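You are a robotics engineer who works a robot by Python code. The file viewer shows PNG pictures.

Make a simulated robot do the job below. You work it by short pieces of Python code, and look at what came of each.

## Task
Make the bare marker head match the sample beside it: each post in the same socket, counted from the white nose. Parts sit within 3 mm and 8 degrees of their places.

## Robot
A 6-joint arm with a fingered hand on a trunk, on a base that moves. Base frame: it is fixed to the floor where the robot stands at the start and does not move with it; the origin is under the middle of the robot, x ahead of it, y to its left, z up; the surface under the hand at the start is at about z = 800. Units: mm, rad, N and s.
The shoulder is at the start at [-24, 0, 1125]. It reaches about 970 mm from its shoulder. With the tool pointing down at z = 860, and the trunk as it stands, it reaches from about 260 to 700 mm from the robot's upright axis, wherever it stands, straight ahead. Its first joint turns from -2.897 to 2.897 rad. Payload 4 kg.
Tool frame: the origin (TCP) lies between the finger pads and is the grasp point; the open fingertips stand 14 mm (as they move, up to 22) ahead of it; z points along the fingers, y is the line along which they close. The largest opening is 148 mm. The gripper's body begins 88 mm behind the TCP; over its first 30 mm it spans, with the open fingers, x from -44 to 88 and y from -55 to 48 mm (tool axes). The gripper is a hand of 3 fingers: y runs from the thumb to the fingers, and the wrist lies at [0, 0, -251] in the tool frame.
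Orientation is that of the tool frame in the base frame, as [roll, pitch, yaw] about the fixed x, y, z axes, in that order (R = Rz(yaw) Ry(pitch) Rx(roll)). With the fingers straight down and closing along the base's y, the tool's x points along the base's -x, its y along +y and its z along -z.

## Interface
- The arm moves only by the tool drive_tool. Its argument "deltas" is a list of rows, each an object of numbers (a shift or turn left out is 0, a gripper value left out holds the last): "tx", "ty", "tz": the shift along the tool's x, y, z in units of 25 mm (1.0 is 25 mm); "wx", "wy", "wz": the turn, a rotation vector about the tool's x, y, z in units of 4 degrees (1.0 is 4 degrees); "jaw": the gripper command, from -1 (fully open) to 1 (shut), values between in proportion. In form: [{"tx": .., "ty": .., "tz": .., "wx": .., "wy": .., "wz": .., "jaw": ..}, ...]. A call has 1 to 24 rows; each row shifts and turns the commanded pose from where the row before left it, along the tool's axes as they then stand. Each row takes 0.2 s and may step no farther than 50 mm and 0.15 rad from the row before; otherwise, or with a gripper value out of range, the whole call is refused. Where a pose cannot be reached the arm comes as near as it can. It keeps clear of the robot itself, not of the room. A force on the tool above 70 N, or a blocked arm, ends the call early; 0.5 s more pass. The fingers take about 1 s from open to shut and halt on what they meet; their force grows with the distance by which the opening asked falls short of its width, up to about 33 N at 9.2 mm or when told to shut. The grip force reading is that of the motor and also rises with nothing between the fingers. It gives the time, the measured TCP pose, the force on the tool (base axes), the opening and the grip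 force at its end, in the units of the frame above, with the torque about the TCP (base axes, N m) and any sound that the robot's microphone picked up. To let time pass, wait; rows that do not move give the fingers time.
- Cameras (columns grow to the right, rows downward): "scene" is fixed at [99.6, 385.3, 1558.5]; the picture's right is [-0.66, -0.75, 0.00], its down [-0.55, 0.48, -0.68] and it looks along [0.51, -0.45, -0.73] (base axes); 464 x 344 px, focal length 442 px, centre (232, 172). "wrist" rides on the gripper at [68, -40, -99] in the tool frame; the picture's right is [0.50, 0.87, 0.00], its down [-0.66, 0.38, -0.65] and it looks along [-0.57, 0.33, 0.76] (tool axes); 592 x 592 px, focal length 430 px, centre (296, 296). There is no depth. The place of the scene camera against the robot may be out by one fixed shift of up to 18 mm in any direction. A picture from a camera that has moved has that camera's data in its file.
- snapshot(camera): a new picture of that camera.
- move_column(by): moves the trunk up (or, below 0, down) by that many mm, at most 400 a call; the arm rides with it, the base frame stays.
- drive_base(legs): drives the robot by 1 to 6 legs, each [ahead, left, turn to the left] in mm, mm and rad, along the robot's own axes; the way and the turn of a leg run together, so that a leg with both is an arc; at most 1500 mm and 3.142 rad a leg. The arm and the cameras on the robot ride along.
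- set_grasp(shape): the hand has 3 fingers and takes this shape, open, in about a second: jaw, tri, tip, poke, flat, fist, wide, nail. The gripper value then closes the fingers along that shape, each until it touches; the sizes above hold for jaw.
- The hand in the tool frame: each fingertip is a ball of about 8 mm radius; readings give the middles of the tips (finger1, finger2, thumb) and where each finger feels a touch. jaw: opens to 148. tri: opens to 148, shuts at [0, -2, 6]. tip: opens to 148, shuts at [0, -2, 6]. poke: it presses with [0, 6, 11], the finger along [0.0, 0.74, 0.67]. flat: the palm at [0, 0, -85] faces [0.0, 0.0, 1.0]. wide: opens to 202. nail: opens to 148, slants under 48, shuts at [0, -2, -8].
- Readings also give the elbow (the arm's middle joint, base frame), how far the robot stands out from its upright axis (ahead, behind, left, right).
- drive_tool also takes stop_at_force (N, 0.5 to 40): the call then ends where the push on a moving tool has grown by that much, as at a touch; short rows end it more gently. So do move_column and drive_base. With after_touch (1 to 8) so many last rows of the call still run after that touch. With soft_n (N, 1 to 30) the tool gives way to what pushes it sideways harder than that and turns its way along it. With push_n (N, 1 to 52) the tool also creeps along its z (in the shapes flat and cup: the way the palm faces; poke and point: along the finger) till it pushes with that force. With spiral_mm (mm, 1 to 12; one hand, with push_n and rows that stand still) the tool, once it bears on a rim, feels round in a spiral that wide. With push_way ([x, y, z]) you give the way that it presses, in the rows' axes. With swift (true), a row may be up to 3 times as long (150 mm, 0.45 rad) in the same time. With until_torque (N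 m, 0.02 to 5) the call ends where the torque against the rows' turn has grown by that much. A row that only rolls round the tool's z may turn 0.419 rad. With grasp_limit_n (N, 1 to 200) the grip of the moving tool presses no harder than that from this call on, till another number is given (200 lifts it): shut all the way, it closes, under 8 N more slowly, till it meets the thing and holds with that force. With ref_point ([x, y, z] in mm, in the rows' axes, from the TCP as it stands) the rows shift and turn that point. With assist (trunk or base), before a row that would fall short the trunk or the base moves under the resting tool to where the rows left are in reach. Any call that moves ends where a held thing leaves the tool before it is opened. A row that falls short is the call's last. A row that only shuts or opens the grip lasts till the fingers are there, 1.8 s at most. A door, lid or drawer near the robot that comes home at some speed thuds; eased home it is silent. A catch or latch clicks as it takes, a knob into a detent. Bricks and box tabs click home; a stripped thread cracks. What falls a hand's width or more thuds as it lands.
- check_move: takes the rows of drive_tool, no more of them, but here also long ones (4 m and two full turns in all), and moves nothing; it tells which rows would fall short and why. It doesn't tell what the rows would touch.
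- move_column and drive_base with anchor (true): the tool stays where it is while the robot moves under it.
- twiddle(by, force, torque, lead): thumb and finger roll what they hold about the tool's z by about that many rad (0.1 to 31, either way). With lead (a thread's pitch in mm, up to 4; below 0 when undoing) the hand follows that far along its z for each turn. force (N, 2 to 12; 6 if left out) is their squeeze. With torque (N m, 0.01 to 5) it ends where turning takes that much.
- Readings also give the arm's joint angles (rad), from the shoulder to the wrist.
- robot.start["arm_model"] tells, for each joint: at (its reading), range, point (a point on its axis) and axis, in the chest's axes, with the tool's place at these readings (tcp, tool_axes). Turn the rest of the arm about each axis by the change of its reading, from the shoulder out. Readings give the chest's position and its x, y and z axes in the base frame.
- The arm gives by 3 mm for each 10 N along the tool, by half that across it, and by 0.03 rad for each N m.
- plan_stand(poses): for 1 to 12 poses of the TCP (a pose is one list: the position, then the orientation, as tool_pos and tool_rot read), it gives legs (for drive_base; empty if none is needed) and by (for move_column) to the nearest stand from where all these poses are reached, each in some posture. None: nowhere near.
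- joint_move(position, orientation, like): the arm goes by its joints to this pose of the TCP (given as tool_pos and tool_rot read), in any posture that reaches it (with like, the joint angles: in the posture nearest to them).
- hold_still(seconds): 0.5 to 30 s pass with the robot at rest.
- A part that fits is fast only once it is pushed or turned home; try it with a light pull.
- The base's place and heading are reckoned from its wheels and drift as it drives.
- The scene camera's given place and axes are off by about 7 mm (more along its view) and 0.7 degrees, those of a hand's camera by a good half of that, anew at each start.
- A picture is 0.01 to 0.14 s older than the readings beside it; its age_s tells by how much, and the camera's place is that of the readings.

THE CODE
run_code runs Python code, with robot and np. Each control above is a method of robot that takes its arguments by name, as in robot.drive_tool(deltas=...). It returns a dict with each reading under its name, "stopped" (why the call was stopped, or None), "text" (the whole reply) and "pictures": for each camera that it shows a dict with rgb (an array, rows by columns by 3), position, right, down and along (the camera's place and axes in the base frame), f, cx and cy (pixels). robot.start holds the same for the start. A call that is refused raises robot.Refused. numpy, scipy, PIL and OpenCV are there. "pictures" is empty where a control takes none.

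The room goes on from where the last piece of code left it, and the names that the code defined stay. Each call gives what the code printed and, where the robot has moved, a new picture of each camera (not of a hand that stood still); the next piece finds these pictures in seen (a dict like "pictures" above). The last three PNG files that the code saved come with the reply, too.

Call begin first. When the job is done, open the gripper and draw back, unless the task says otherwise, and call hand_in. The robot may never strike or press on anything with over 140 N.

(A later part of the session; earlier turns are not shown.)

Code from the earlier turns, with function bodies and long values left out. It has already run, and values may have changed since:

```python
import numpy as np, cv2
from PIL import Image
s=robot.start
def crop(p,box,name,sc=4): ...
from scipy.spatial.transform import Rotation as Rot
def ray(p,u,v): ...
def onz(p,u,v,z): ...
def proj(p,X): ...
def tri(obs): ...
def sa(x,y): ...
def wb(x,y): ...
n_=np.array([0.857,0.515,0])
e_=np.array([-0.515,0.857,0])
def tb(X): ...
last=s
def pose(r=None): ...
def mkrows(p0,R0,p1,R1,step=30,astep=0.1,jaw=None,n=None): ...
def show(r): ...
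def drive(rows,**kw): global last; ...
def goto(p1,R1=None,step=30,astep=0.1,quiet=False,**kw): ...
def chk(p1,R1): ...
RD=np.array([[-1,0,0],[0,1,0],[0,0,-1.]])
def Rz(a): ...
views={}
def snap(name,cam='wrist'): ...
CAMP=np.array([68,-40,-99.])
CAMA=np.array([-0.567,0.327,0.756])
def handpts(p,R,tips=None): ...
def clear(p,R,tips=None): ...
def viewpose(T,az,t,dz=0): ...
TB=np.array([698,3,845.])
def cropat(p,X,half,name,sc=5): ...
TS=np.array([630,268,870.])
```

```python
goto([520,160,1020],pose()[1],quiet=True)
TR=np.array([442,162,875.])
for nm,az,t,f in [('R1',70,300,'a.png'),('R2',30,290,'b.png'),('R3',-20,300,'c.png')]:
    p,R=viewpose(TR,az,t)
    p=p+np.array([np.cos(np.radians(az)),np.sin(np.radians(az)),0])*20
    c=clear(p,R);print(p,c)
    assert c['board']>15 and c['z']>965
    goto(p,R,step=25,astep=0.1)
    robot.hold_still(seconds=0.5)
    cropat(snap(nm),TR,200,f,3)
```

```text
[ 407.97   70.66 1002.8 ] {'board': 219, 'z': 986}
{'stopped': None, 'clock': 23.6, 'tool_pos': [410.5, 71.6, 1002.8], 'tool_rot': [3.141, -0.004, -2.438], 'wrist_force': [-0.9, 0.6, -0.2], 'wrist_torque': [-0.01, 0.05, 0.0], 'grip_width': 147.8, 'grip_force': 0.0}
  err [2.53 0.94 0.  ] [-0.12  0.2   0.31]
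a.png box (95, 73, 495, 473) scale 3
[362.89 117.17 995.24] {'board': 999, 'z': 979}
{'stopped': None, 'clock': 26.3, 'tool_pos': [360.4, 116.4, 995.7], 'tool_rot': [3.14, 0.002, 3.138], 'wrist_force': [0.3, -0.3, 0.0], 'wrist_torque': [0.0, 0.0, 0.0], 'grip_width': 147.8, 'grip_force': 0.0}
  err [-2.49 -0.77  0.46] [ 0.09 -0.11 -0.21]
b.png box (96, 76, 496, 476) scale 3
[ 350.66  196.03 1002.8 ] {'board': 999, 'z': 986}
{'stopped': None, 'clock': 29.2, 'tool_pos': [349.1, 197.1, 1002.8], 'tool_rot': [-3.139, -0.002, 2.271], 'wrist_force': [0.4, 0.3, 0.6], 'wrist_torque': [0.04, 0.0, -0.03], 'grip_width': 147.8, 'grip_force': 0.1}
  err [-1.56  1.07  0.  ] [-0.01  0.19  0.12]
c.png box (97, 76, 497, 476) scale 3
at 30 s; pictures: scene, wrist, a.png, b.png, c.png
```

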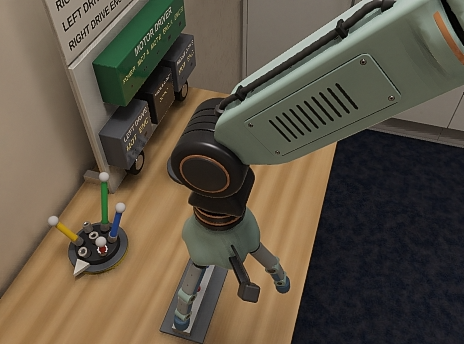

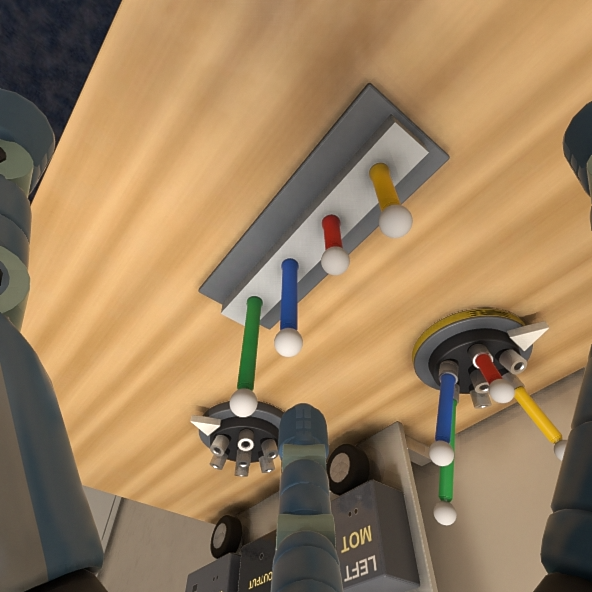

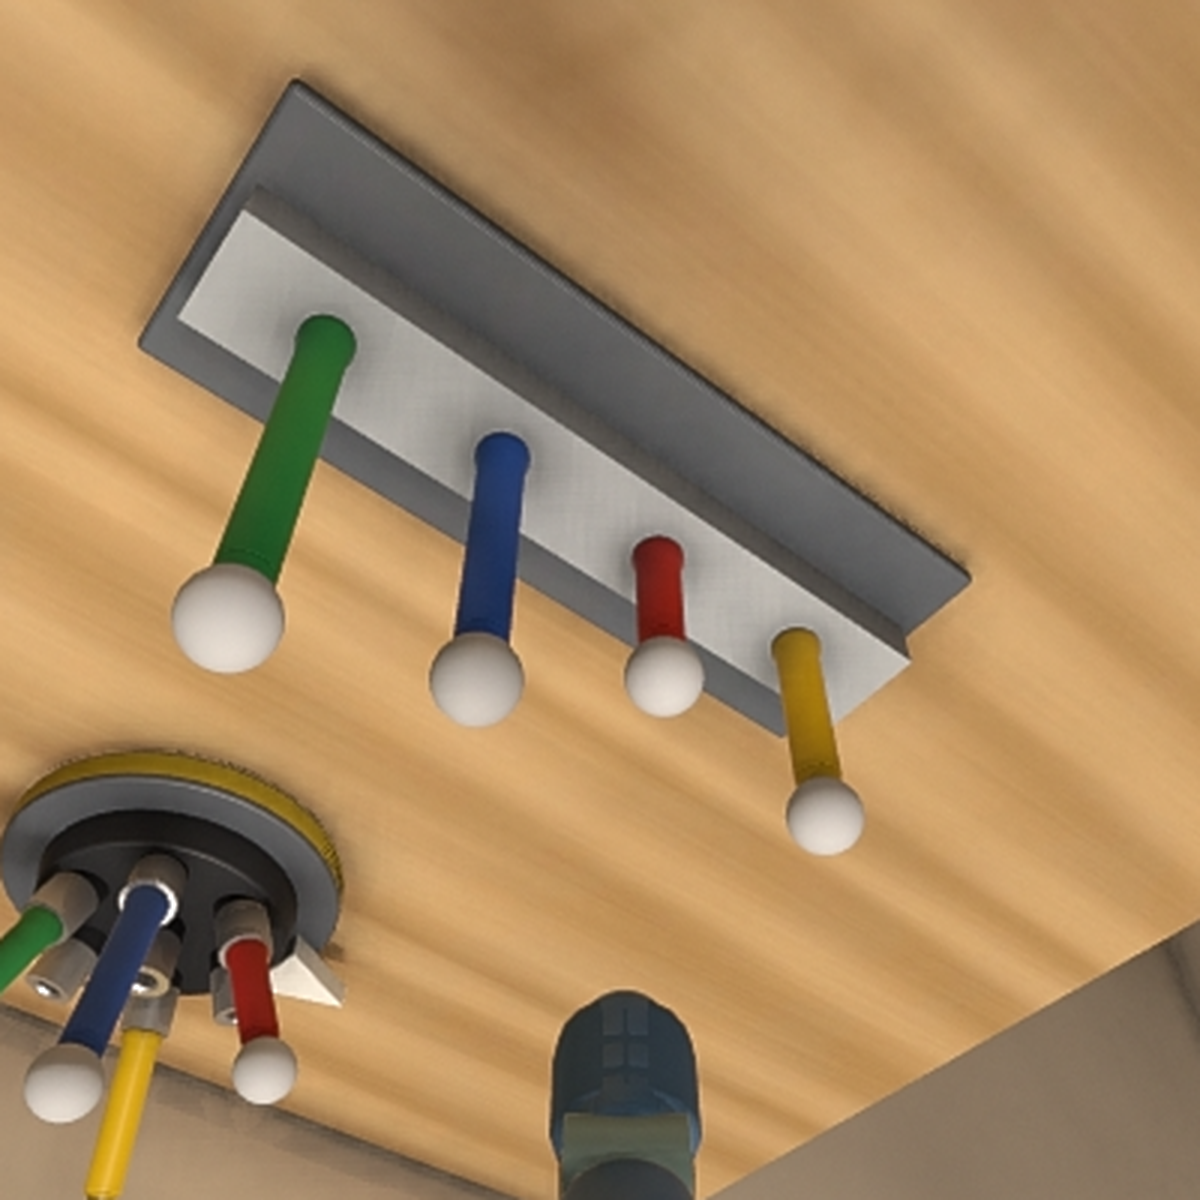

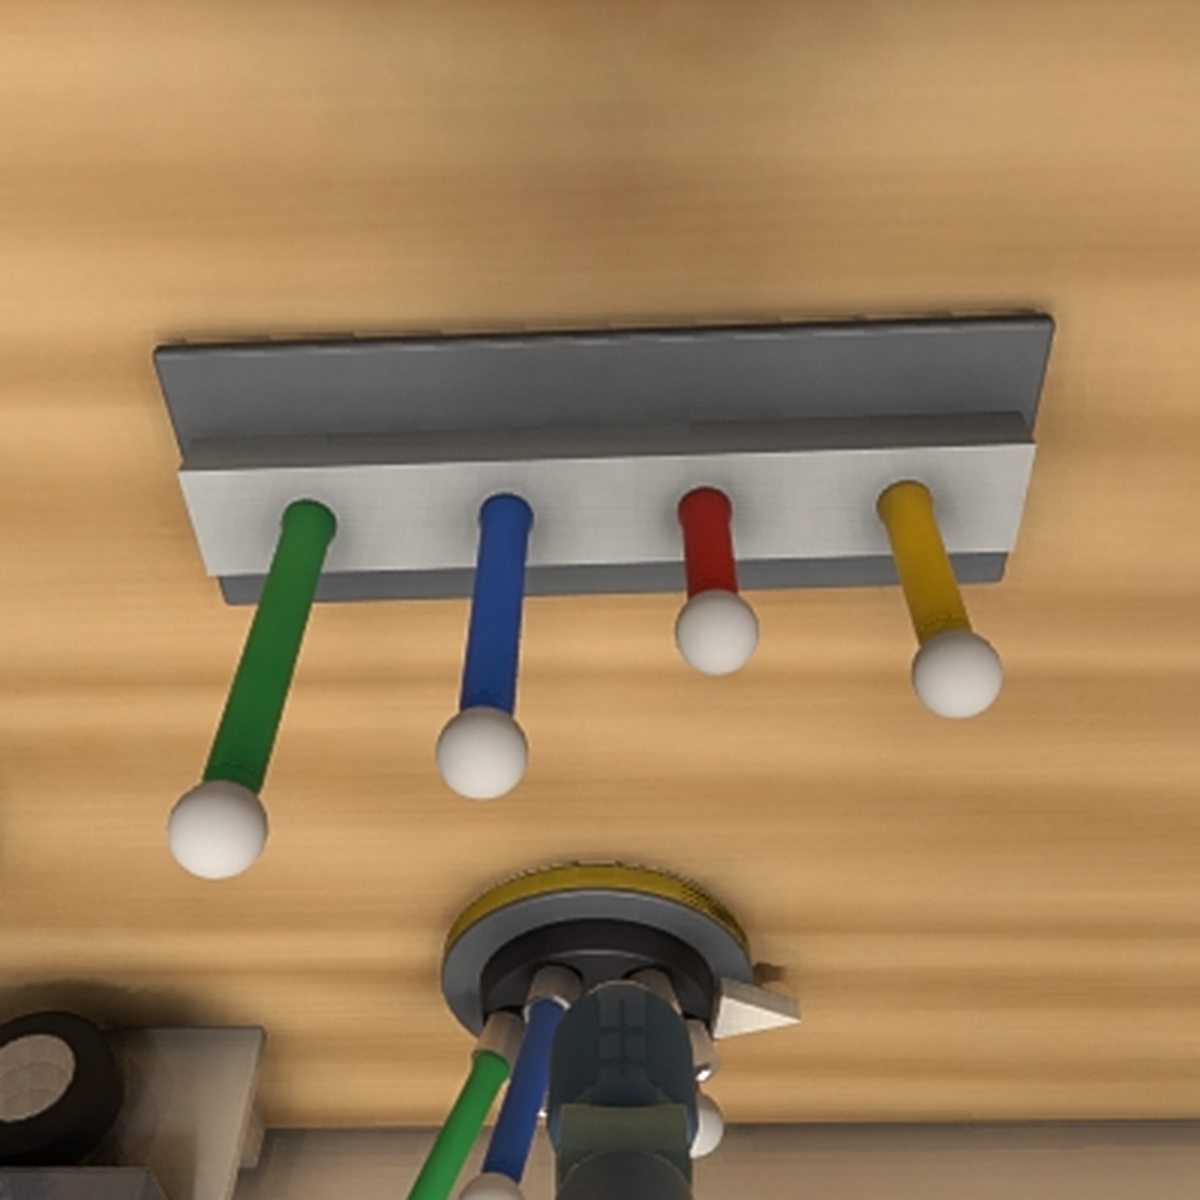

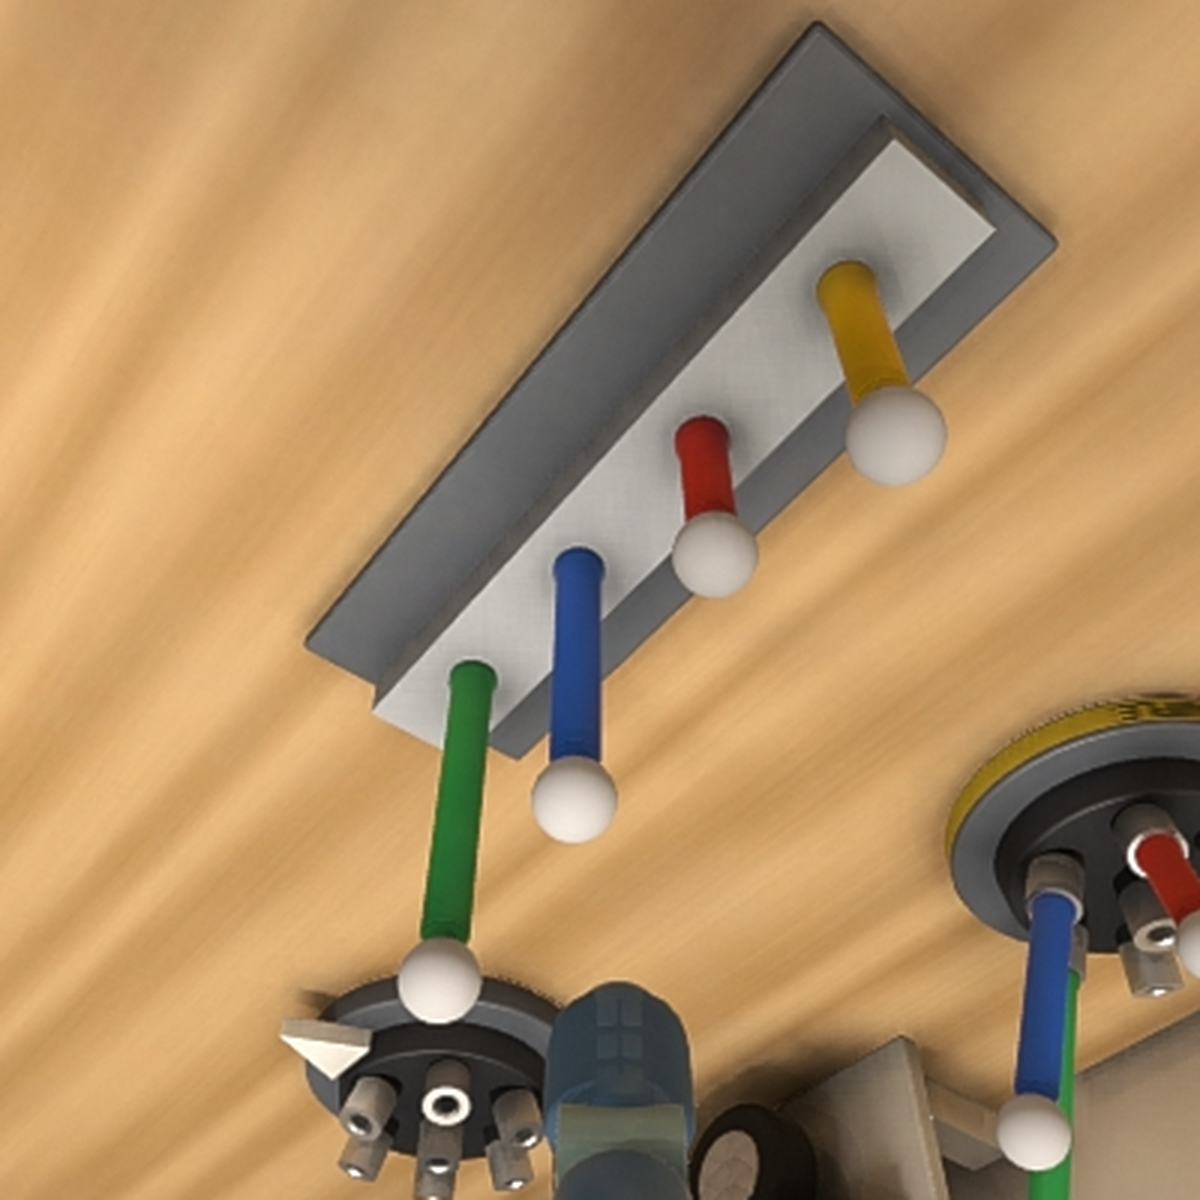

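```python
from scipy.optimize import least_squares
OBS=[]
def add(view,box,sc,d):
    for k,(x,y) in d.items(): OBS.append((view,k,box[0]+x/sc,box[1]+y/sc))
add('B2',(194,191),5,dict(b0=(699,348),b1=(376,308),b2=(190,500),b3=(323,704),b4=(598,735),b5=(791,573),bc=(497,561),bnt=(922,6),bn1=(645,130),bn5=(817,255)))
add('B3',(196,190),5,dict(b0=(482,263),b1=(169,421),b2=(211,680),b3=(502,790),b4=(786,672),b5=(806,411),bc=(492,578),bn1=(341,70),bn5=(621,67)))
add('B4',(197,186),5,dict(b0=(272,414),b1=(216,644),b2=(437,788),b3=(714,735),b4=(815,520),b5=(593,338),bc=(508,607),bnt=(16,93),bn1=(164,329),bn5=(312,186)))
add('B1',(190,180),6,dict(b0=(454,484),b1=(222,602),b2=(257,805),b3=(488,898),b4=(714,797),b5=(706,594),bc=(471,722),bn1=(354,336),bn5=(566,332)))
add('B1',(0,0),1,dict(Sg=(520.5,464.5)))
add('S1',(174,134),4,dict(Sr=(481,372),Sb=(159,737),s0=(732,335),sc=(593,486),s4=(652,617),snt=(879,108)))
add('S2',(171,129),4,dict(Sb=(283,491),Sr=(707,439),Sy=(653,942),sc=(507,514),s4=(405,628),s0=(703,518),snt=(888,453)))
add('S3',(171,133),4,dict(Sb=(593,426),Sr=(768,582),Sy=(339,924),Sg=(27,562),sc=(448,481),s4=(256,500),s0=(575,586),snt=(688,630)))
add('R1',(95,73),3,dict(g=(228,617),b=(477,679),r=(664,677),y=(825,816),Sb=(64,1082),Sr=(265,1070),kgn=(246,209),kgf=(177,319),kyn=(911,660),pgn=(296,80),pyn=(971,577)))
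add('R2',(96,76),3,dict(g=(217,829),b=(482,752),r=(717,632),y=(957,673),kgn=(179,470),kgf=(208,575),kyn=(1035,444),kyf=(1010,551),pgn=(154,349),pyn=(1054,318)))
add('R3',(97,76),3,dict(g=(439,980),b=(574,799),r=(715,554),y=(896,435),kgn=(372,711),kyn=(895,139),kyf=(996,231),pgn=(304,643),pyn=(818,22),Sb=(1034,1132),b5=(446,1103),bnt=(280,1037)))
add('W0',(40,160),3,dict(g=(641,421),b=(822,372),r=(983,291),y=(1161,319),Sg=(676,877),Sy=(917,867),Sr=(943,701),b5=(246,493),b0=(149,455),sc=(855,680)))
def corr(p,c):
    M=np.stack([p['right'],p['down'],p['along']],1)
    U,_,Vt=np.linalg.svd(M);M=U@Vt
    M2=M@Rot.from_rotvec(c[3:6]).as_matrix()
    q=dict(p);q['position']=np.array(p['position'])+M@c[:3];q['right'],q['down'],q['along']=M2.T
    if len(c)>6:q['f']=p['f']*(1+c[6])
    return q
def BA(OBS,usef=False):
    names=sorted({o[1] for o in OBS})
    X0=np.array([tri([(views[v],u,w) for v,k,u,w in OBS if k==n])[0] for n in names])
    def res(x):
        c=x[:7].copy()
        X=dict(zip(names,x[7:].reshape(-1,3)))
        V={v:corr(views[v],c) for v in {o[0] for o in OBS}}
        r=[proj(V[v],X[k])-[u,w] for v,k,u,w in OBS]
        return np.concatenate(r+[c[:3]/4*0.5,c[3:6]/0.007*0.5,[c[6]/(0.02 if usef else 1e-5)]])
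    o=least_squares(res,np.r_[np.zeros(7),X0.ravel()],x_scale='jac')
    return o.x[:7],dict(zip(names,o.x[7:].reshape(-1,3))),o.fun[:-7].reshape(-1,2)
for uf in (True,False):
    CC,P,rr=BA(OBS,uf)
    print(CC[:3],np.degrees(CC[3:6]),CC[6]*100,'rms',rr.std())
for v in views:
    i=[j for j,o in enumerate(OBS) if o[0]==v];print(v,rr[i].mean(0),rr[i].std(0))
for k in P:print(k,P[k],tb(P[k]))
```

```text
[-3.12 -0.9   3.19] [-0.07 -0.07 -0.21] -1.105764428567173 rms 0.8551931667921524
[-2.95 -2.85  1.67] [-0.11 -0.1  -0.18] -2.891023183948658e-06 rms 0.8651920279508128
W0 [0.01 1.15] [0.18 0.38]
B1 [-0.91 -0.61] [0.35 0.22]
B2 [ 0.16 -0.34] [0.28 0.3 ]
B3 [0.06 1.98] [0.24 0.29]
B4 [-0.37 -1.55] [0.36 0.45]
S1 [-0.16  0.66] [0.35 0.46]
S2 [ 0.37 -0.97] [0.24 0.41]
S3 [-0.36  0.53] [0.26 0.49]
R1 [ 0.07 -1.22] [0.31 0.47]
R2 [0.87 0.11] [0.33 0.45]
R3 [0.17 0.56] [0.38 0.28]
Sb [608.6  220.39 923.29] [ 635.07 -124.55  923.29]
Sg [675.51 209.69 941.25] [ 686.9  -168.18  941.25]
Sr [592.3  278.33 889.11] [650.94 -66.51 889.11]
Sy [677.59 322.97 903.97] [747.02 -72.17 903.97]
b [464.83 144.26 907.22] [ 472.65 -115.76  907.22]
b0 [669.2  -19.4  843.07] [ 563.51 -361.26  843.07]
b1 [701.02 -36.97 843.48] [ 581.73 -392.71  843.48]
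b2 [732.89 -17.89 842.68] [ 618.87 -392.77  842.68]
b3 [731.35  18.49 843.73] [ 636.29 -360.79  843.73]
b4 [699.5   36.31 843.24] [ 618.17 -329.13  843.24]
b5 [668.29  16.93 843.25] [ 581.44 -329.66  843.25]
bc [700.27  -0.46 847.34] [ 599.89 -361.03  847.34]
bn1 [669.62 -35.3  820.92] [ 555.69 -375.11  820.92]
bn5 [655.17 -11.88 821.33] [ 555.37 -347.59  821.33]
bnt [636.35 -39.82 821.8 ] [ 524.85 -361.84  821.8 ]
g [491.46 102.09 926.26] [ 473.76 -165.62  926.26]
kgf [521.    85.44 824.5 ] [ 490.5  -195.09  824.5 ]
kgn [494.    68.85 822.75] [ 458.81 -195.4   822.75]
kyf [411.62 263.33 819.56] [488.38  13.69 819.56]
kyn [383.   245.72 822.22] [454.77  13.34 822.22]
pgn [476.51  52.44 804.86] [ 435.38 -200.46  804.86]
pyn [360.62 237.04 803.99] [431.13  17.42 803.99]
r [438.32 186.5  871.07] [471.69 -65.91 871.07]
s0 [629.54 307.69 842.77] [697.98 -60.53 842.77]
s4 [681.83 272.42 842.42] [ 724.62 -117.68  842.42]
sc [645.64 274.9  845.9 ] [694.89 -96.91 845.9 ]
snt [612.06 342.38 820.05] [700.86 -21.79 820.05]
y [411.83 228.81 886.73] [470.78 -16.01 886.73]
at 30 s; pictures: none, as the robot has not moved
```

```python
for nm,f in [('B1','a.png'),('B2','b.png'),('B4','c.png')]:
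    im=views[nm]['rgb'].astype(float)/255
    im=(im**0.7*255).astype(np.uint8)
    Image.fromarray(im).crop((0,292,592,592)).resize((592*3,900),Image.LANCZOS).save(f)
```

```text
at 30 s; pictures: a.png, b.png, c.png
```

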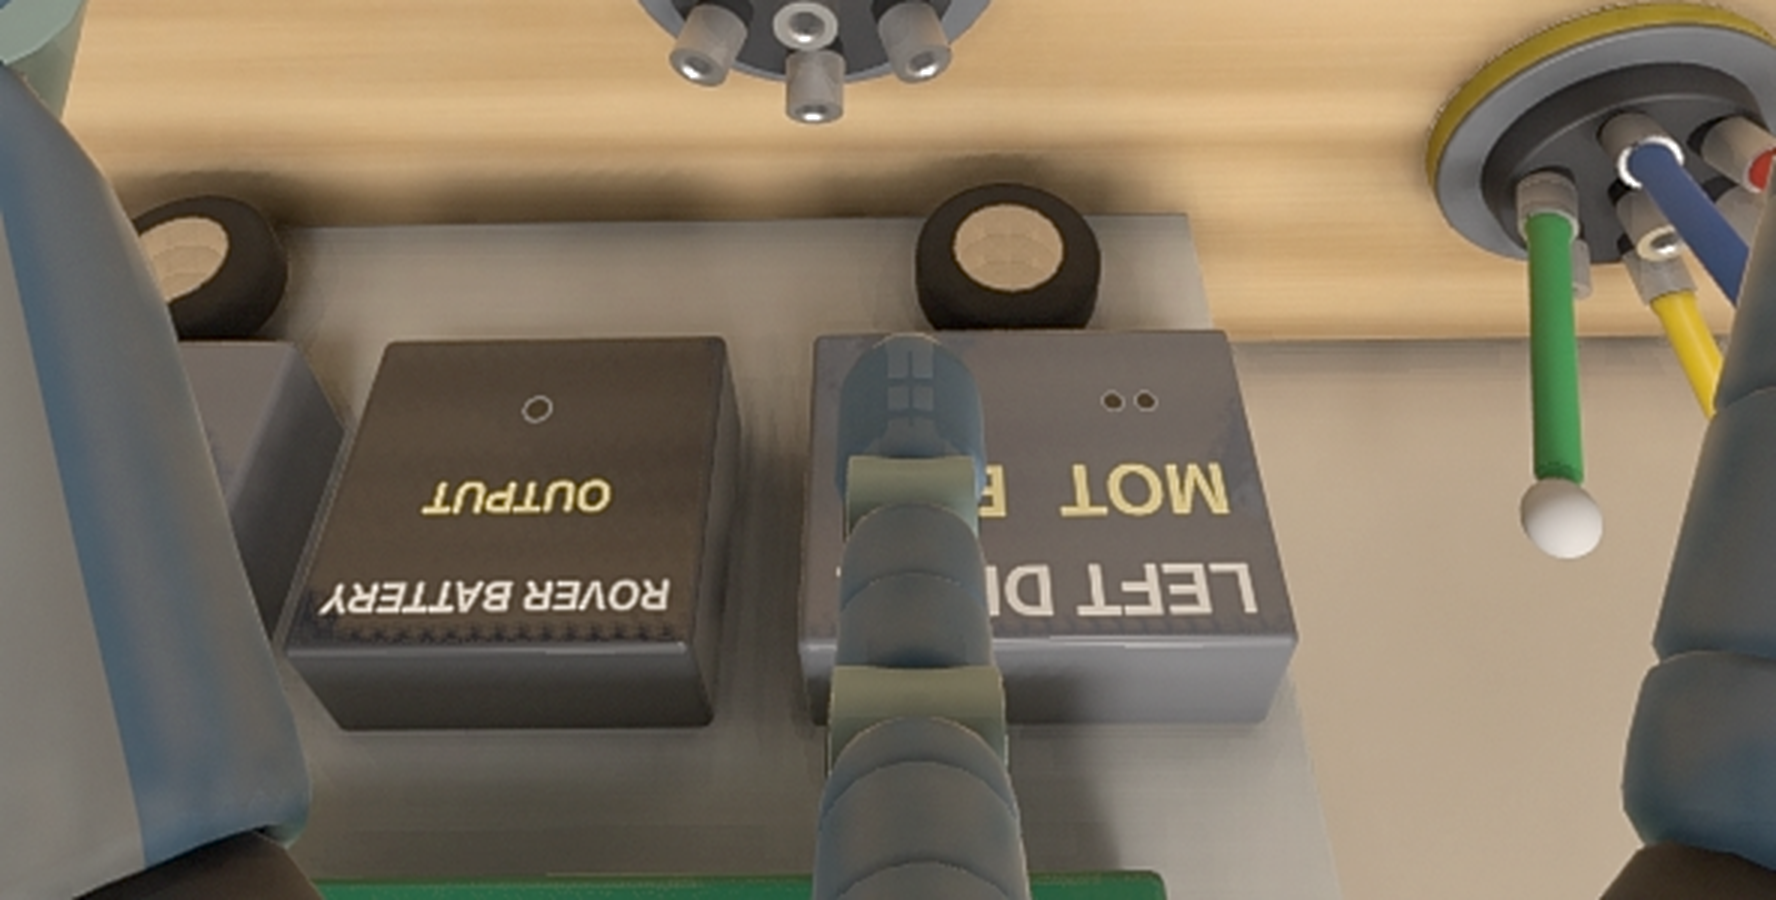

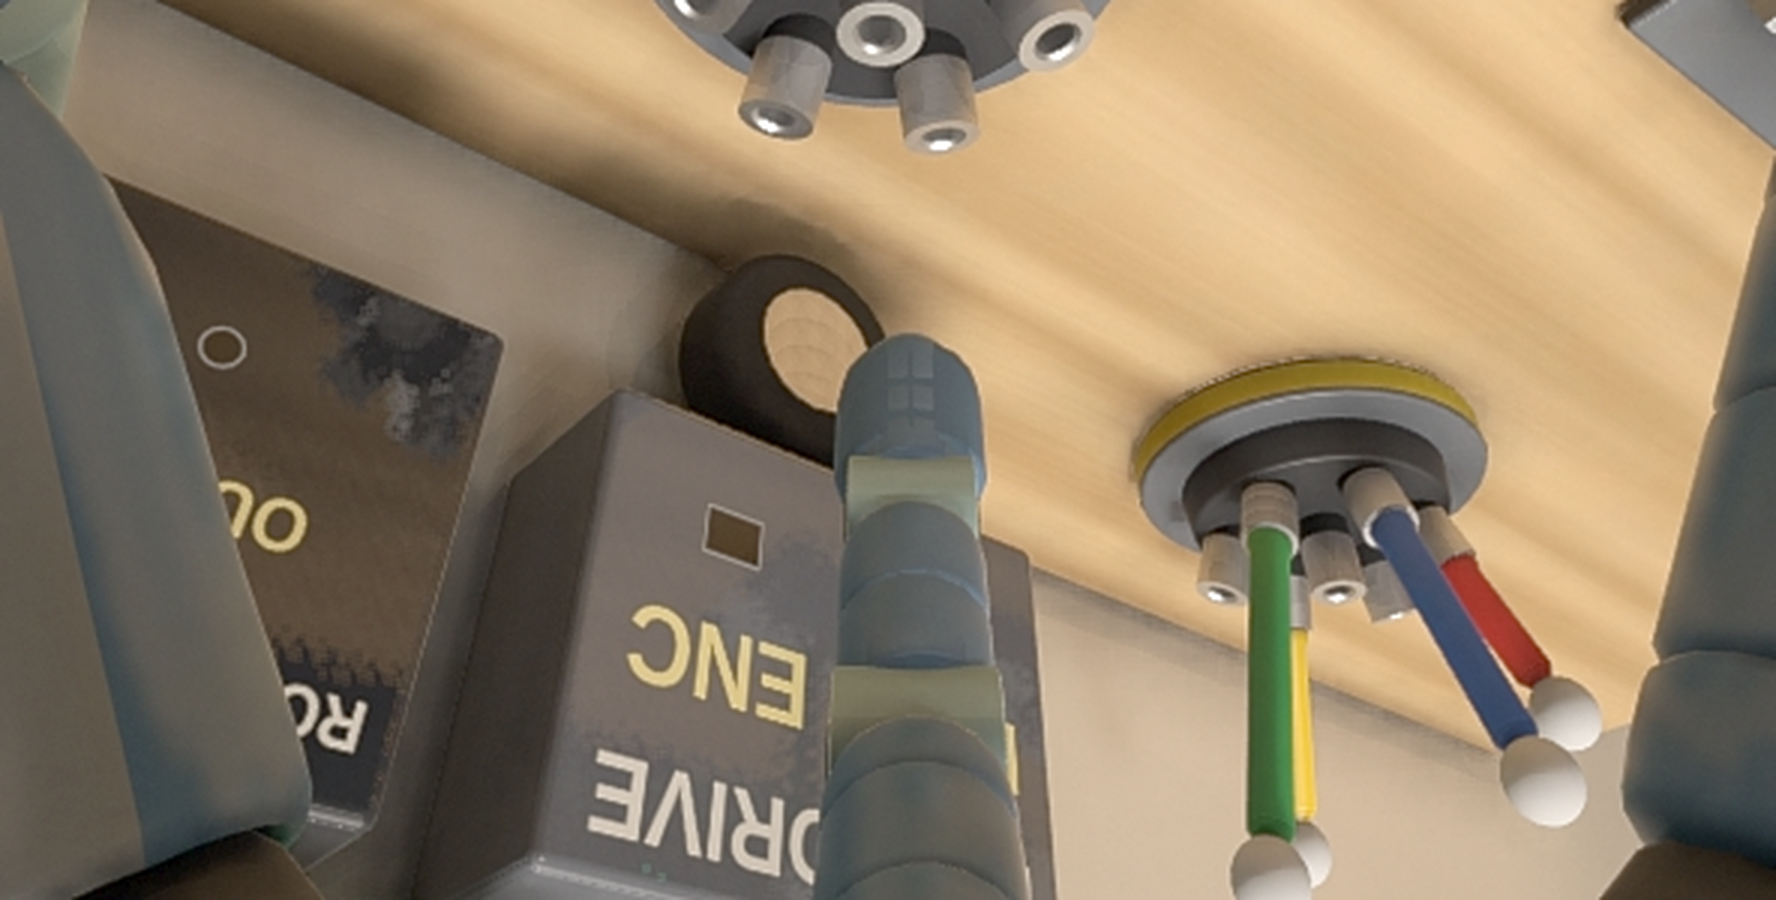

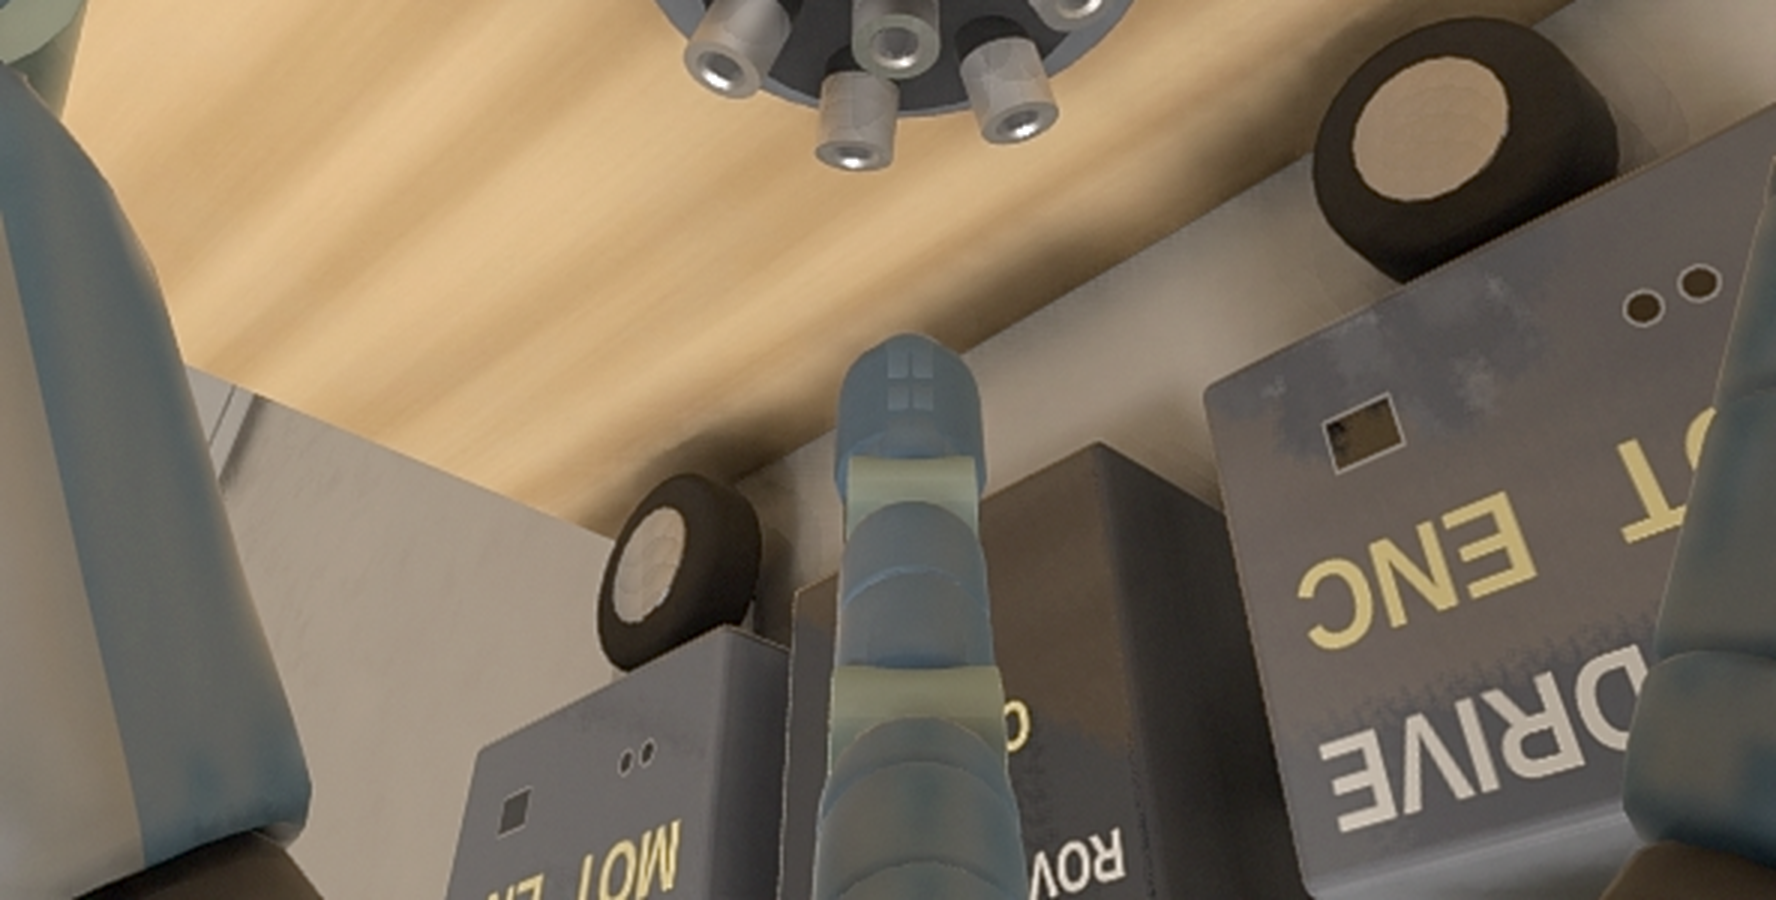

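```python
add('B1',(0,292),3,dict(LDbr=(815,337),LDbl=(1226,331),LDtr=(801,643),LDtl=(1297,634),BTbl=(725,337),BTtl=(690,645),Gbl=(1163,873),jack1=(1113,401),jack2=(1147,401),out=(537,408)))
add('B2',(0,292),3,dict(LDbr=(614,390),LDbl=(1030,552),LDtr=(530,862),BTbl=(503,338),BTtl=(371,826),out=(222,346),enc=(733,536),Sb=(1543,780)))
add('B4',(0,292),3,dict(LDbr=(1204,385),BTbl=(1098,441),LDtr=(1308,897),jack1=(1643,307),jack2=(1699,282),enc=(1364,432)))
add('W0',(40,160),3,dict(LDbl=(499,748),LDbr=(213,750),enc=(270,797),jack1=(400,796),jack2=(423,796)))
add('W0',(0,0),1,dict(Gbl=(143,527)))
def perturb(p,d):
    q=dict(p);tp=p['tool'][0];dR=Rot.from_rotvec(d[3:]).as_matrix()
    q['position']=tp+dR@(p['position']-tp)+d[:3]
    for k in('right','down','along'):q[k]=dR@p[k]
    return q
def BA2(OBS,sp=0.5,sa_=0.002,spx=0.3):
    names=sorted({o[1] for o in OBS});vs=sorted({o[0] for o in OBS})
    X0=np.array([tri([(views[v],u,w) for v,k,u,w in OBS if k==n])[0] for n in names])
    nv=len(vs);idx={v:(np.array([names.index(o[1]) for o in OBS if o[0]==v]),np.array([o[2:] for o in OBS if o[0]==v])) for v in vs}
    def res(x):
        c=x[:6];D=x[6:6+6*nv].reshape(-1,6);X=x[6+6*nv:].reshape(-1,3)
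        r=[((proj(perturb(corr(views[v],c),D[i]),X[idx[v][0]])-idx[v][1])/spx).ravel() for i,v in enumerate(vs)]
        return np.concatenate(r+[c[:3]/2.5,c[3:6]/0.005,(D[:,:3]/sp).ravel(),(D[:,3:]/sa_).ravel()])
    o=least_squares(res,np.r_[np.zeros(6+6*nv),X0.ravel()],x_scale='jac',loss='soft_l1',f_scale=2)
    x=o.x;cov=np.linalg.inv(o.jac.T@o.jac)
    print('px rms',o.fun[:2*len(OBS)].std()*spx,'cam',x[:3],np.degrees(x[3:6]),'sd',np.sqrt(np.diag(cov))[:3],np.degrees(np.sqrt(np.diag(cov))[3:6]))
    return x[:6],dict(zip(vs,x[6:6+6*nv].reshape(-1,6))),dict(zip(names,x[6+6*nv:].reshape(-1,3)))
CC,DV,P=BA2(OBS)
for v in DV:print(v,DV[v][:3],np.degrees(DV[v][3:]))
for k in P:print(k,P[k],tb(P[k]))
```

```text
px rms 0.26268638192544097 cam [-3.29 -0.94 -0.62] [-0.09 -0.06 -0.24] sd [0.47 1.7  1.95] [0.09 0.08 0.08]
B1 [-0.26 -0.45  0.41] [-0.05  0.03 -0.19]
B2 [-0.14 -0.41 -0.18] [0.13 0.01 0.01]
B3 [1.04 0.65 0.16] [ 0.06 -0.04 -0.05]
B4 [-0.85  0.1   0.04] [0.02 0.04 0.03]
R1 [-0.12 -0.27 -1.29] [-0.07  0.05 -0.07]
R2 [-0.34  0.36 -0.3 ] [-0.06 -0.    0.16]
R3 [ 0.17 -0.14  0.04] [-0.07  0.02  0.14]
S1 [ 0.16 -0.27  0.5 ] [-0.01 -0.03  0.04]
S2 [-0.55  0.04 -0.12] [-0.03  0.03 -0.03]
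S3 [0.45 0.26 0.1 ] [ 0.    0.04 -0.02]
W0 [0.59 0.17 0.21] [ 0.03 -0.07  0.01]
BTbl [790.22  21.53 886.56] [ 688.31 -388.51  886.56]
BTtl [790.66  22.31 974.25] [ 689.09 -388.07  974.25]
Gbl [ 732.55  109.99 1023.04] [ 684.44 -283.   1023.04]
LDbl [714.   145.25 886.94] [ 686.71 -243.23  886.94]
LDbr [777.47  45.28 886.11] [ 689.61 -361.59  886.11]
LDtl [745.39 179.7  953.85] [ 731.35 -229.88  953.85]
LDtr [775.91  44.71 974.61] [ 687.98 -361.27  974.61]
Sb [608.85 220.27 925.72] [ 635.22 -124.78  925.72]
Sg [676.56 210.24 943.63] [ 688.09 -168.25  943.63]
Sr [592.42 278.08 891.68] [650.91 -66.78 891.68]
Sy [677.94 323.36 906.45] [747.53 -72.02 906.45]
b [465.13 144.23 909.37] [ 472.9  -115.94  909.37]
b0 [669.35 -19.52 846.16] [ 563.58 -361.44  846.16]
b1 [701.2  -37.12 846.4 ] [ 581.81 -392.93  846.4 ]
b2 [733.05 -18.02 845.59] [ 618.94 -392.97  845.59]
b3 [731.47  18.39 846.61] [ 636.34 -360.95  846.61]
b4 [699.62  36.21 846.1 ] [ 618.23 -329.27  846.1 ]
b5 [668.49  16.91 846.15] [ 581.61 -329.78  846.15]
bc [700.4   -0.59 850.25] [ 599.94 -361.21  850.25]
bn1 [669.78 -35.45 823.85] [ 555.75 -375.32  823.85]
bn5 [655.34 -11.97 824.16] [ 555.46 -347.76  824.16]
bnt [636.08 -39.97 824.23] [ 524.54 -361.84  824.23]
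enc [758.76  70.85 910.12] [ 686.75 -330.04  910.12]
g [491.87 102.07 928.41] [ 474.1  -165.83  928.41]
jack1 [731.63 114.57 910.25] [ 686.02 -278.6   910.25]
jack2 [726.29 122.03 910.68] [ 685.28 -269.46  910.68]
kgf [521.96  85.54 824.94] [ 491.37 -195.5   824.94]
kgn [494.24  68.57 824.75] [ 458.88 -195.78  824.75]
kyf [410.63 262.83 823.06] [487.27  13.77 823.06]
kyn [382.78 245.47 824.05] [454.47  13.24 824.05]
out [813.69 -21.65 911.07] [ 686.18 -437.6   911.07]
pgn [476.71  52.07 806.99] [ 435.36 -200.88  806.99]
pyn [360.36 236.66 805.87] [430.71  17.23 805.87]
r [438.5  186.43 873.19] [471.8  -66.06 873.19]
s0 [629.47 307.42 845.58] [697.78 -60.72 845.58]
s4 [681.9  272.25 845.39] [ 724.6  -117.86  845.39]
sc [645.6  274.68 849.15] [694.74 -97.09 849.15]
snt [612.02 342.12 822.95] [700.69 -21.99 822.95]
y [411.88 228.77 888.84] [470.8  -16.07 888.84]
at 30 s; pictures: none, as the robot has not moved
```

```python
def jw(w):return float(np.clip(1-2*w/148,-1,1))
def setw(w,**kw):
    r=drive([dict(jaw=jw(w))],**kw);return r
goto([400,100,1050],RD,quiet=True)
ims=[]
for w in [60,40,25,11,0]:
    r=setw(w);r=robot.hold_still(seconds=0.5);last=r
    print(w,r['grip_width'],r['grip_force'],r['fingertips'])
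    if w in(40,11,0):ims.append(snap('J%d'%w)['rgb'])
Image.fromarray(np.hstack(ims)).save('a.png')
ims=[]
for sh in ['tip','tri','nail']:
    last=robot.set_grasp(shape=sh)
    for w in [25,11]:
        r=setw(w);r=robot.hold_still(seconds=0.5);last=r
        print(sh,w,r['grip_width'],r['grip_force'],r['fingertips'])
    ims.append(snap('tmp')['rgb'])
Image.fromarray(np.hstack(ims)).save('b.png')
last=robot.set_grasp(shape='jaw');setw(11);
crop(snap('tmp2','scene'),(200,80,400,300),'c.png',4)
```

```text
60 58.5 0.0 [[33.4, 19.1, 5.9], [-32.7, 19.2, 6.5], [0.0, -37.8, 5.9]]
40 39.5 0.0 [[23.7, 14.5, 6.6], [-24.0, 14.3, 6.3], [0.0, -28.0, 6.4]]
25 24.2 0.0 [[17.9, 10.3, 6.1], [-18.2, 10.1, 5.6], [0.2, -19.5, 6.3]]
11 10.9 0.1 [[10.9, 7.0, 6.3], [-11.3, 6.8, 5.3], [0.7, -14.1, 6.3]]
0 0.0 32.5 [[5.1, 4.5, 5.8], [-5.4, 4.0, 6.4], [-0.4, -4.8, 5.9]]
tip 25 24.4 0.1 [[16.8, 10.1, 6.0], [-17.0, 10.0, 6.2], [-0.5, -19.9, 6.4]]
tip 11 10.7 0.0 [[12.6, 7.2, 6.3], [-12.5, 6.6, 6.4], [-0.5, -13.0, 5.6]]
tri 25 24.9 0.0 [[18.5, 10.2, 6.6], [-18.2, 10.2, 6.3], [-0.2, -19.4, 6.2]]
tri 11 9.2 0.1 [[10.9, 6.0, 5.8], [-10.9, 5.9, 5.8], [0.1, -12.5, 5.7]]
nail 25 24.4 0.2 [[16.8, 11.1, -8.1], [-16.1, 9.9, -7.0], [-0.7, -20.0, -8.1]]
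nail 11 10.6 0.1 [[12.2, 7.2, -7.9], [-12.3, 7.1, -7.4], [0.6, -13.1, -9.0]]
at 63 s; pictures: scene, wrist, a.png, b.png, c.png
```

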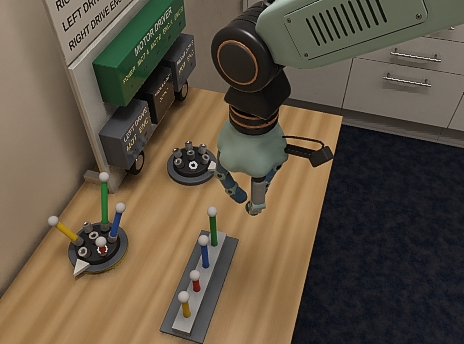

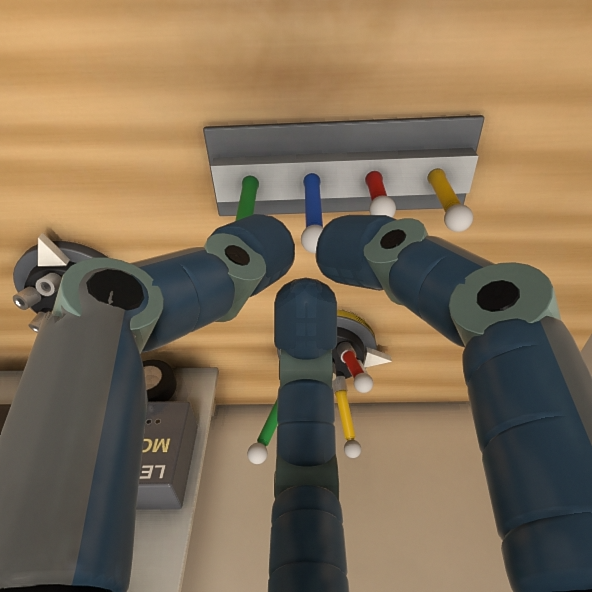

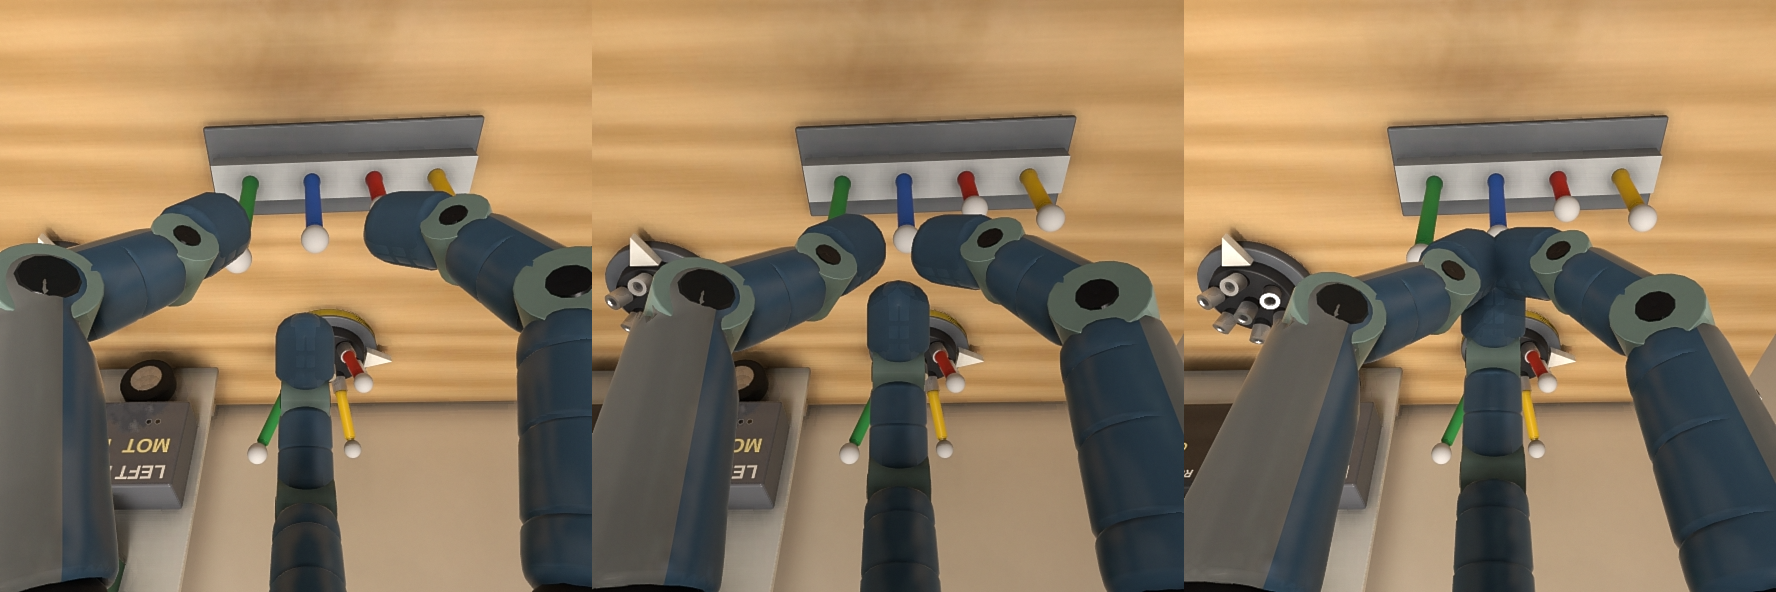

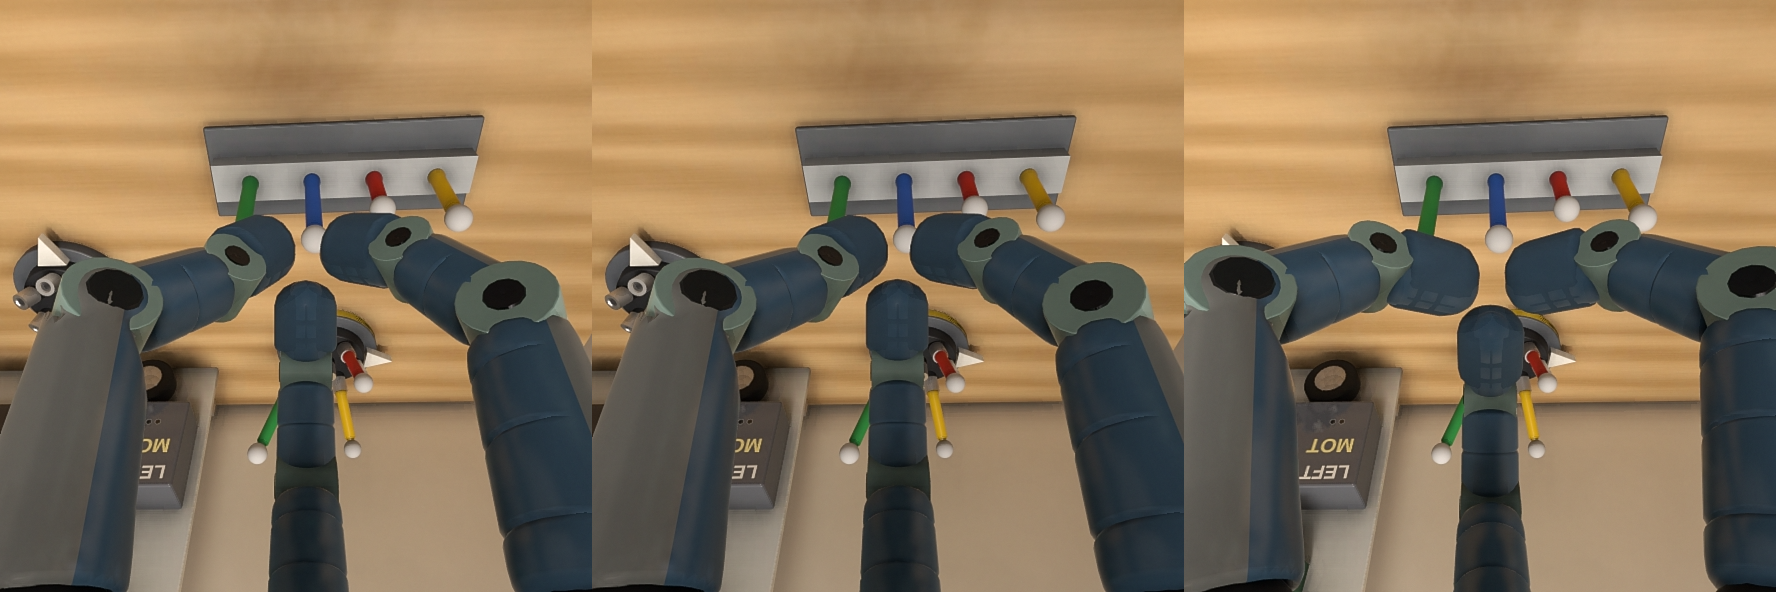

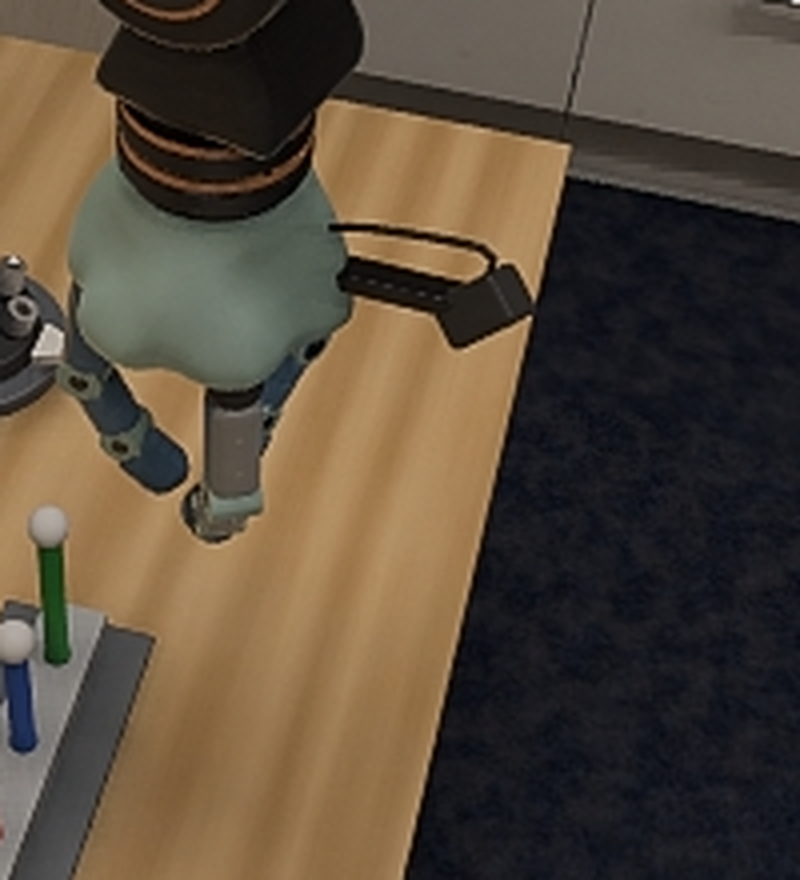

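```python
AM=s['arm_model'];JI=[0,1,3,4,5,6]
def fk(q,r=None,full=False):
    r=r or last
    C=np.array(r['chest axes']).T;cp=np.array(r['chest position'])
    R=np.eye(3);t=np.zeros(3);pts=[]
    for i in range(7):
        pt=np.array(AM['point'][i]);pts.append(cp+C@(R@pt+t))
        ax=np.array(AM['axis'][i])
        if np.linalg.norm(ax)<.5:continue
        Ri=Rot.from_rotvec(ax/np.linalg.norm(ax)*(q[i]-AM['at'][i])).as_matrix()
        t=t+R@(pt-Ri@pt);R=R@Ri
    p=cp+C@(R@np.array(AM['tcp'])+t);Rt=C@R@np.array(AM['tool_axes']).T
    return (p,Rt,pts) if full else (p,Rt)
print(fk(last['joint angles'])[0],last['tool_pos'])
LO=np.array([AM['range'][i][0] for i in JI]);HI=np.array([AM['range'][i][1] for i in JI])
def ik(p,R,q0):
    def f(x):
        q=np.zeros(7);q[JI]=x;pp,RR=fk(q)
        return np.r_[pp-p,200*Rot.from_matrix(RR@R.T).as_rotvec()]
    o=least_squares(f,np.clip(np.array(q0)[JI],LO+1e-3,HI-1e-3),bounds=(LO,HI))
    q=np.zeros(7);q[JI]=o.x;return q,np.linalg.norm(o.fun)
def ikall(p,R,N=12):
    rng=np.random.default_rng(0);S=[]
    for i in range(N):
        q0=np.zeros(7);q0[JI]=rng.uniform(LO,HI);q0[0]=0;q0[1]=.4;q0[3]=1.6
        q,e=ik(p,R,q0)
        if e<1 and not any(np.abs(q-t).max()<.05 for t in S):S.append(q)
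    return S
up=np.array([0,0,1.])
def dirz(az):return np.array([np.cos(np.radians(az)),np.sin(np.radians(az)),0])
def sideR(a,az,phi,top=True):
    # a: post axis (to the ball); az: heading of the fingers; phi: angle between -z_tool and a
    h=dirz(az);h=h-a*(h@a);h/=np.linalg.norm(h)
    ph=np.radians(phi);z=h*np.sin(ph)-a*np.cos(ph);x=a*np.sin(ph)+h*np.cos(ph)
    if not top:x=-x
    return np.stack([x,np.cross(z,x),z],1)
HC=np.mean([P['b%d'%i] for i in range(6)],0)
azs=[np.degrees(np.arctan2(*(P['b%d'%i]-HC)[[1,0]]))-60*i for i in range(6)]
AZ0=np.mean(np.mod(azs,360));RM=np.mean([np.linalg.norm((P['b%d'%i]-HC)[:2]) for i in range(6)])
print(HC,np.mod(azs,360),RM)
def sock(i,tilt=20):
    d=dirz(AZ0+60*i);return HC+RM*d,d*np.sin(np.radians(tilt))+up*np.cos(np.radians(tilt))
G0=P['g']*[1,1,0]+[0,0,824]
for az in (15,31,45,60):
    R=sideR(up,az,85);p=G0+up*62-R[:,2]*6
    for q in ikall(p,R):print('rack',az,q,fk(q,full=True)[2][3].round(),fk(q,full=True)[2][5].round())
m,a=sock(3)
for az in (15,31,45):
    R=sideR(a,az,85);p=m+a*62-R[:,2]*6
    for q in ikall(p,R):print('sock',az,q,fk(q,full=True)[2][3].round(),fk(q,full=True)[2][5].round())
```

```text
[ 402.05   97.68 1051.08] [402.2, 99.4, 1050.0]
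[700.53  -0.52 846.17] [211.34 211.05 211.71 211.44 211.42 211.45] 36.587070389973036
rack 15 [-0.12  1.01  0.    2.35 -0.14 -1.83  1.5 ] [ 330.   41. 1245.] [245.  36. 908.]
rack 31 [ 0.09  1.    0.    2.28 -0.63 -1.71  1.42] [ 329.  -31. 1251.] [273. -30. 908.]
rack 31 [ 0.09  1.    0.    2.28  2.51  1.71 -1.72] [ 329.  -31. 1251.] [273. -30. 908.]
rack 45 [ 0.21  0.99  0.    2.16 -0.99 -1.58  1.47] [ 322.  -71. 1256.] [311. -79. 908.]
rack 45 [ 0.21  0.99  0.    2.16  2.15  1.58 -1.67] [ 322.  -71. 1256.] [311. -79. 908.]
rack 60 [ 0.28  1.    0.    1.97 -1.33 -1.51  1.62] [ 318.  -93. 1252.] [ 364. -119.  908.]
rack 60 [ 0.28  1.    0.    1.97  1.82  1.51 -1.52] [ 318.  -93. 1252.] [ 364. -119.  908.]
sock 15 [ 0.04  0.89  0.    1.59 -0.39 -0.65  1.67] [ 315.  -12. 1289.] [ 521.  -21. 1009.]
sock 15 [ 0.04  0.89  0.    1.59  2.75  0.65 -1.47] [ 315.  -12. 1289.] [ 521.  -21. 1009.]
sock 31 [ 0.15  0.95  0.    1.44 -1.07 -0.73  2.18] [ 320.  -50. 1270.] [ 550.  -90. 1013.]
sock 31 [ 0.15  0.95  0.    1.44  2.08  0.73 -0.96] [ 320.  -50. 1270.] [ 550.  -90. 1013.]
sock 45 [ 0.22  1.06  0.    1.17 -1.5  -0.93  2.54] [ 329.  -77. 1229.] [ 591. -142. 1010.]
sock 45 [ 0.22  1.06  0.    1.17  1.64  0.93 -0.6 ] [ 329.  -77. 1229.] [ 591. -142. 1010.]
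at 63 s; pictures: none, as the robot has not moved
```

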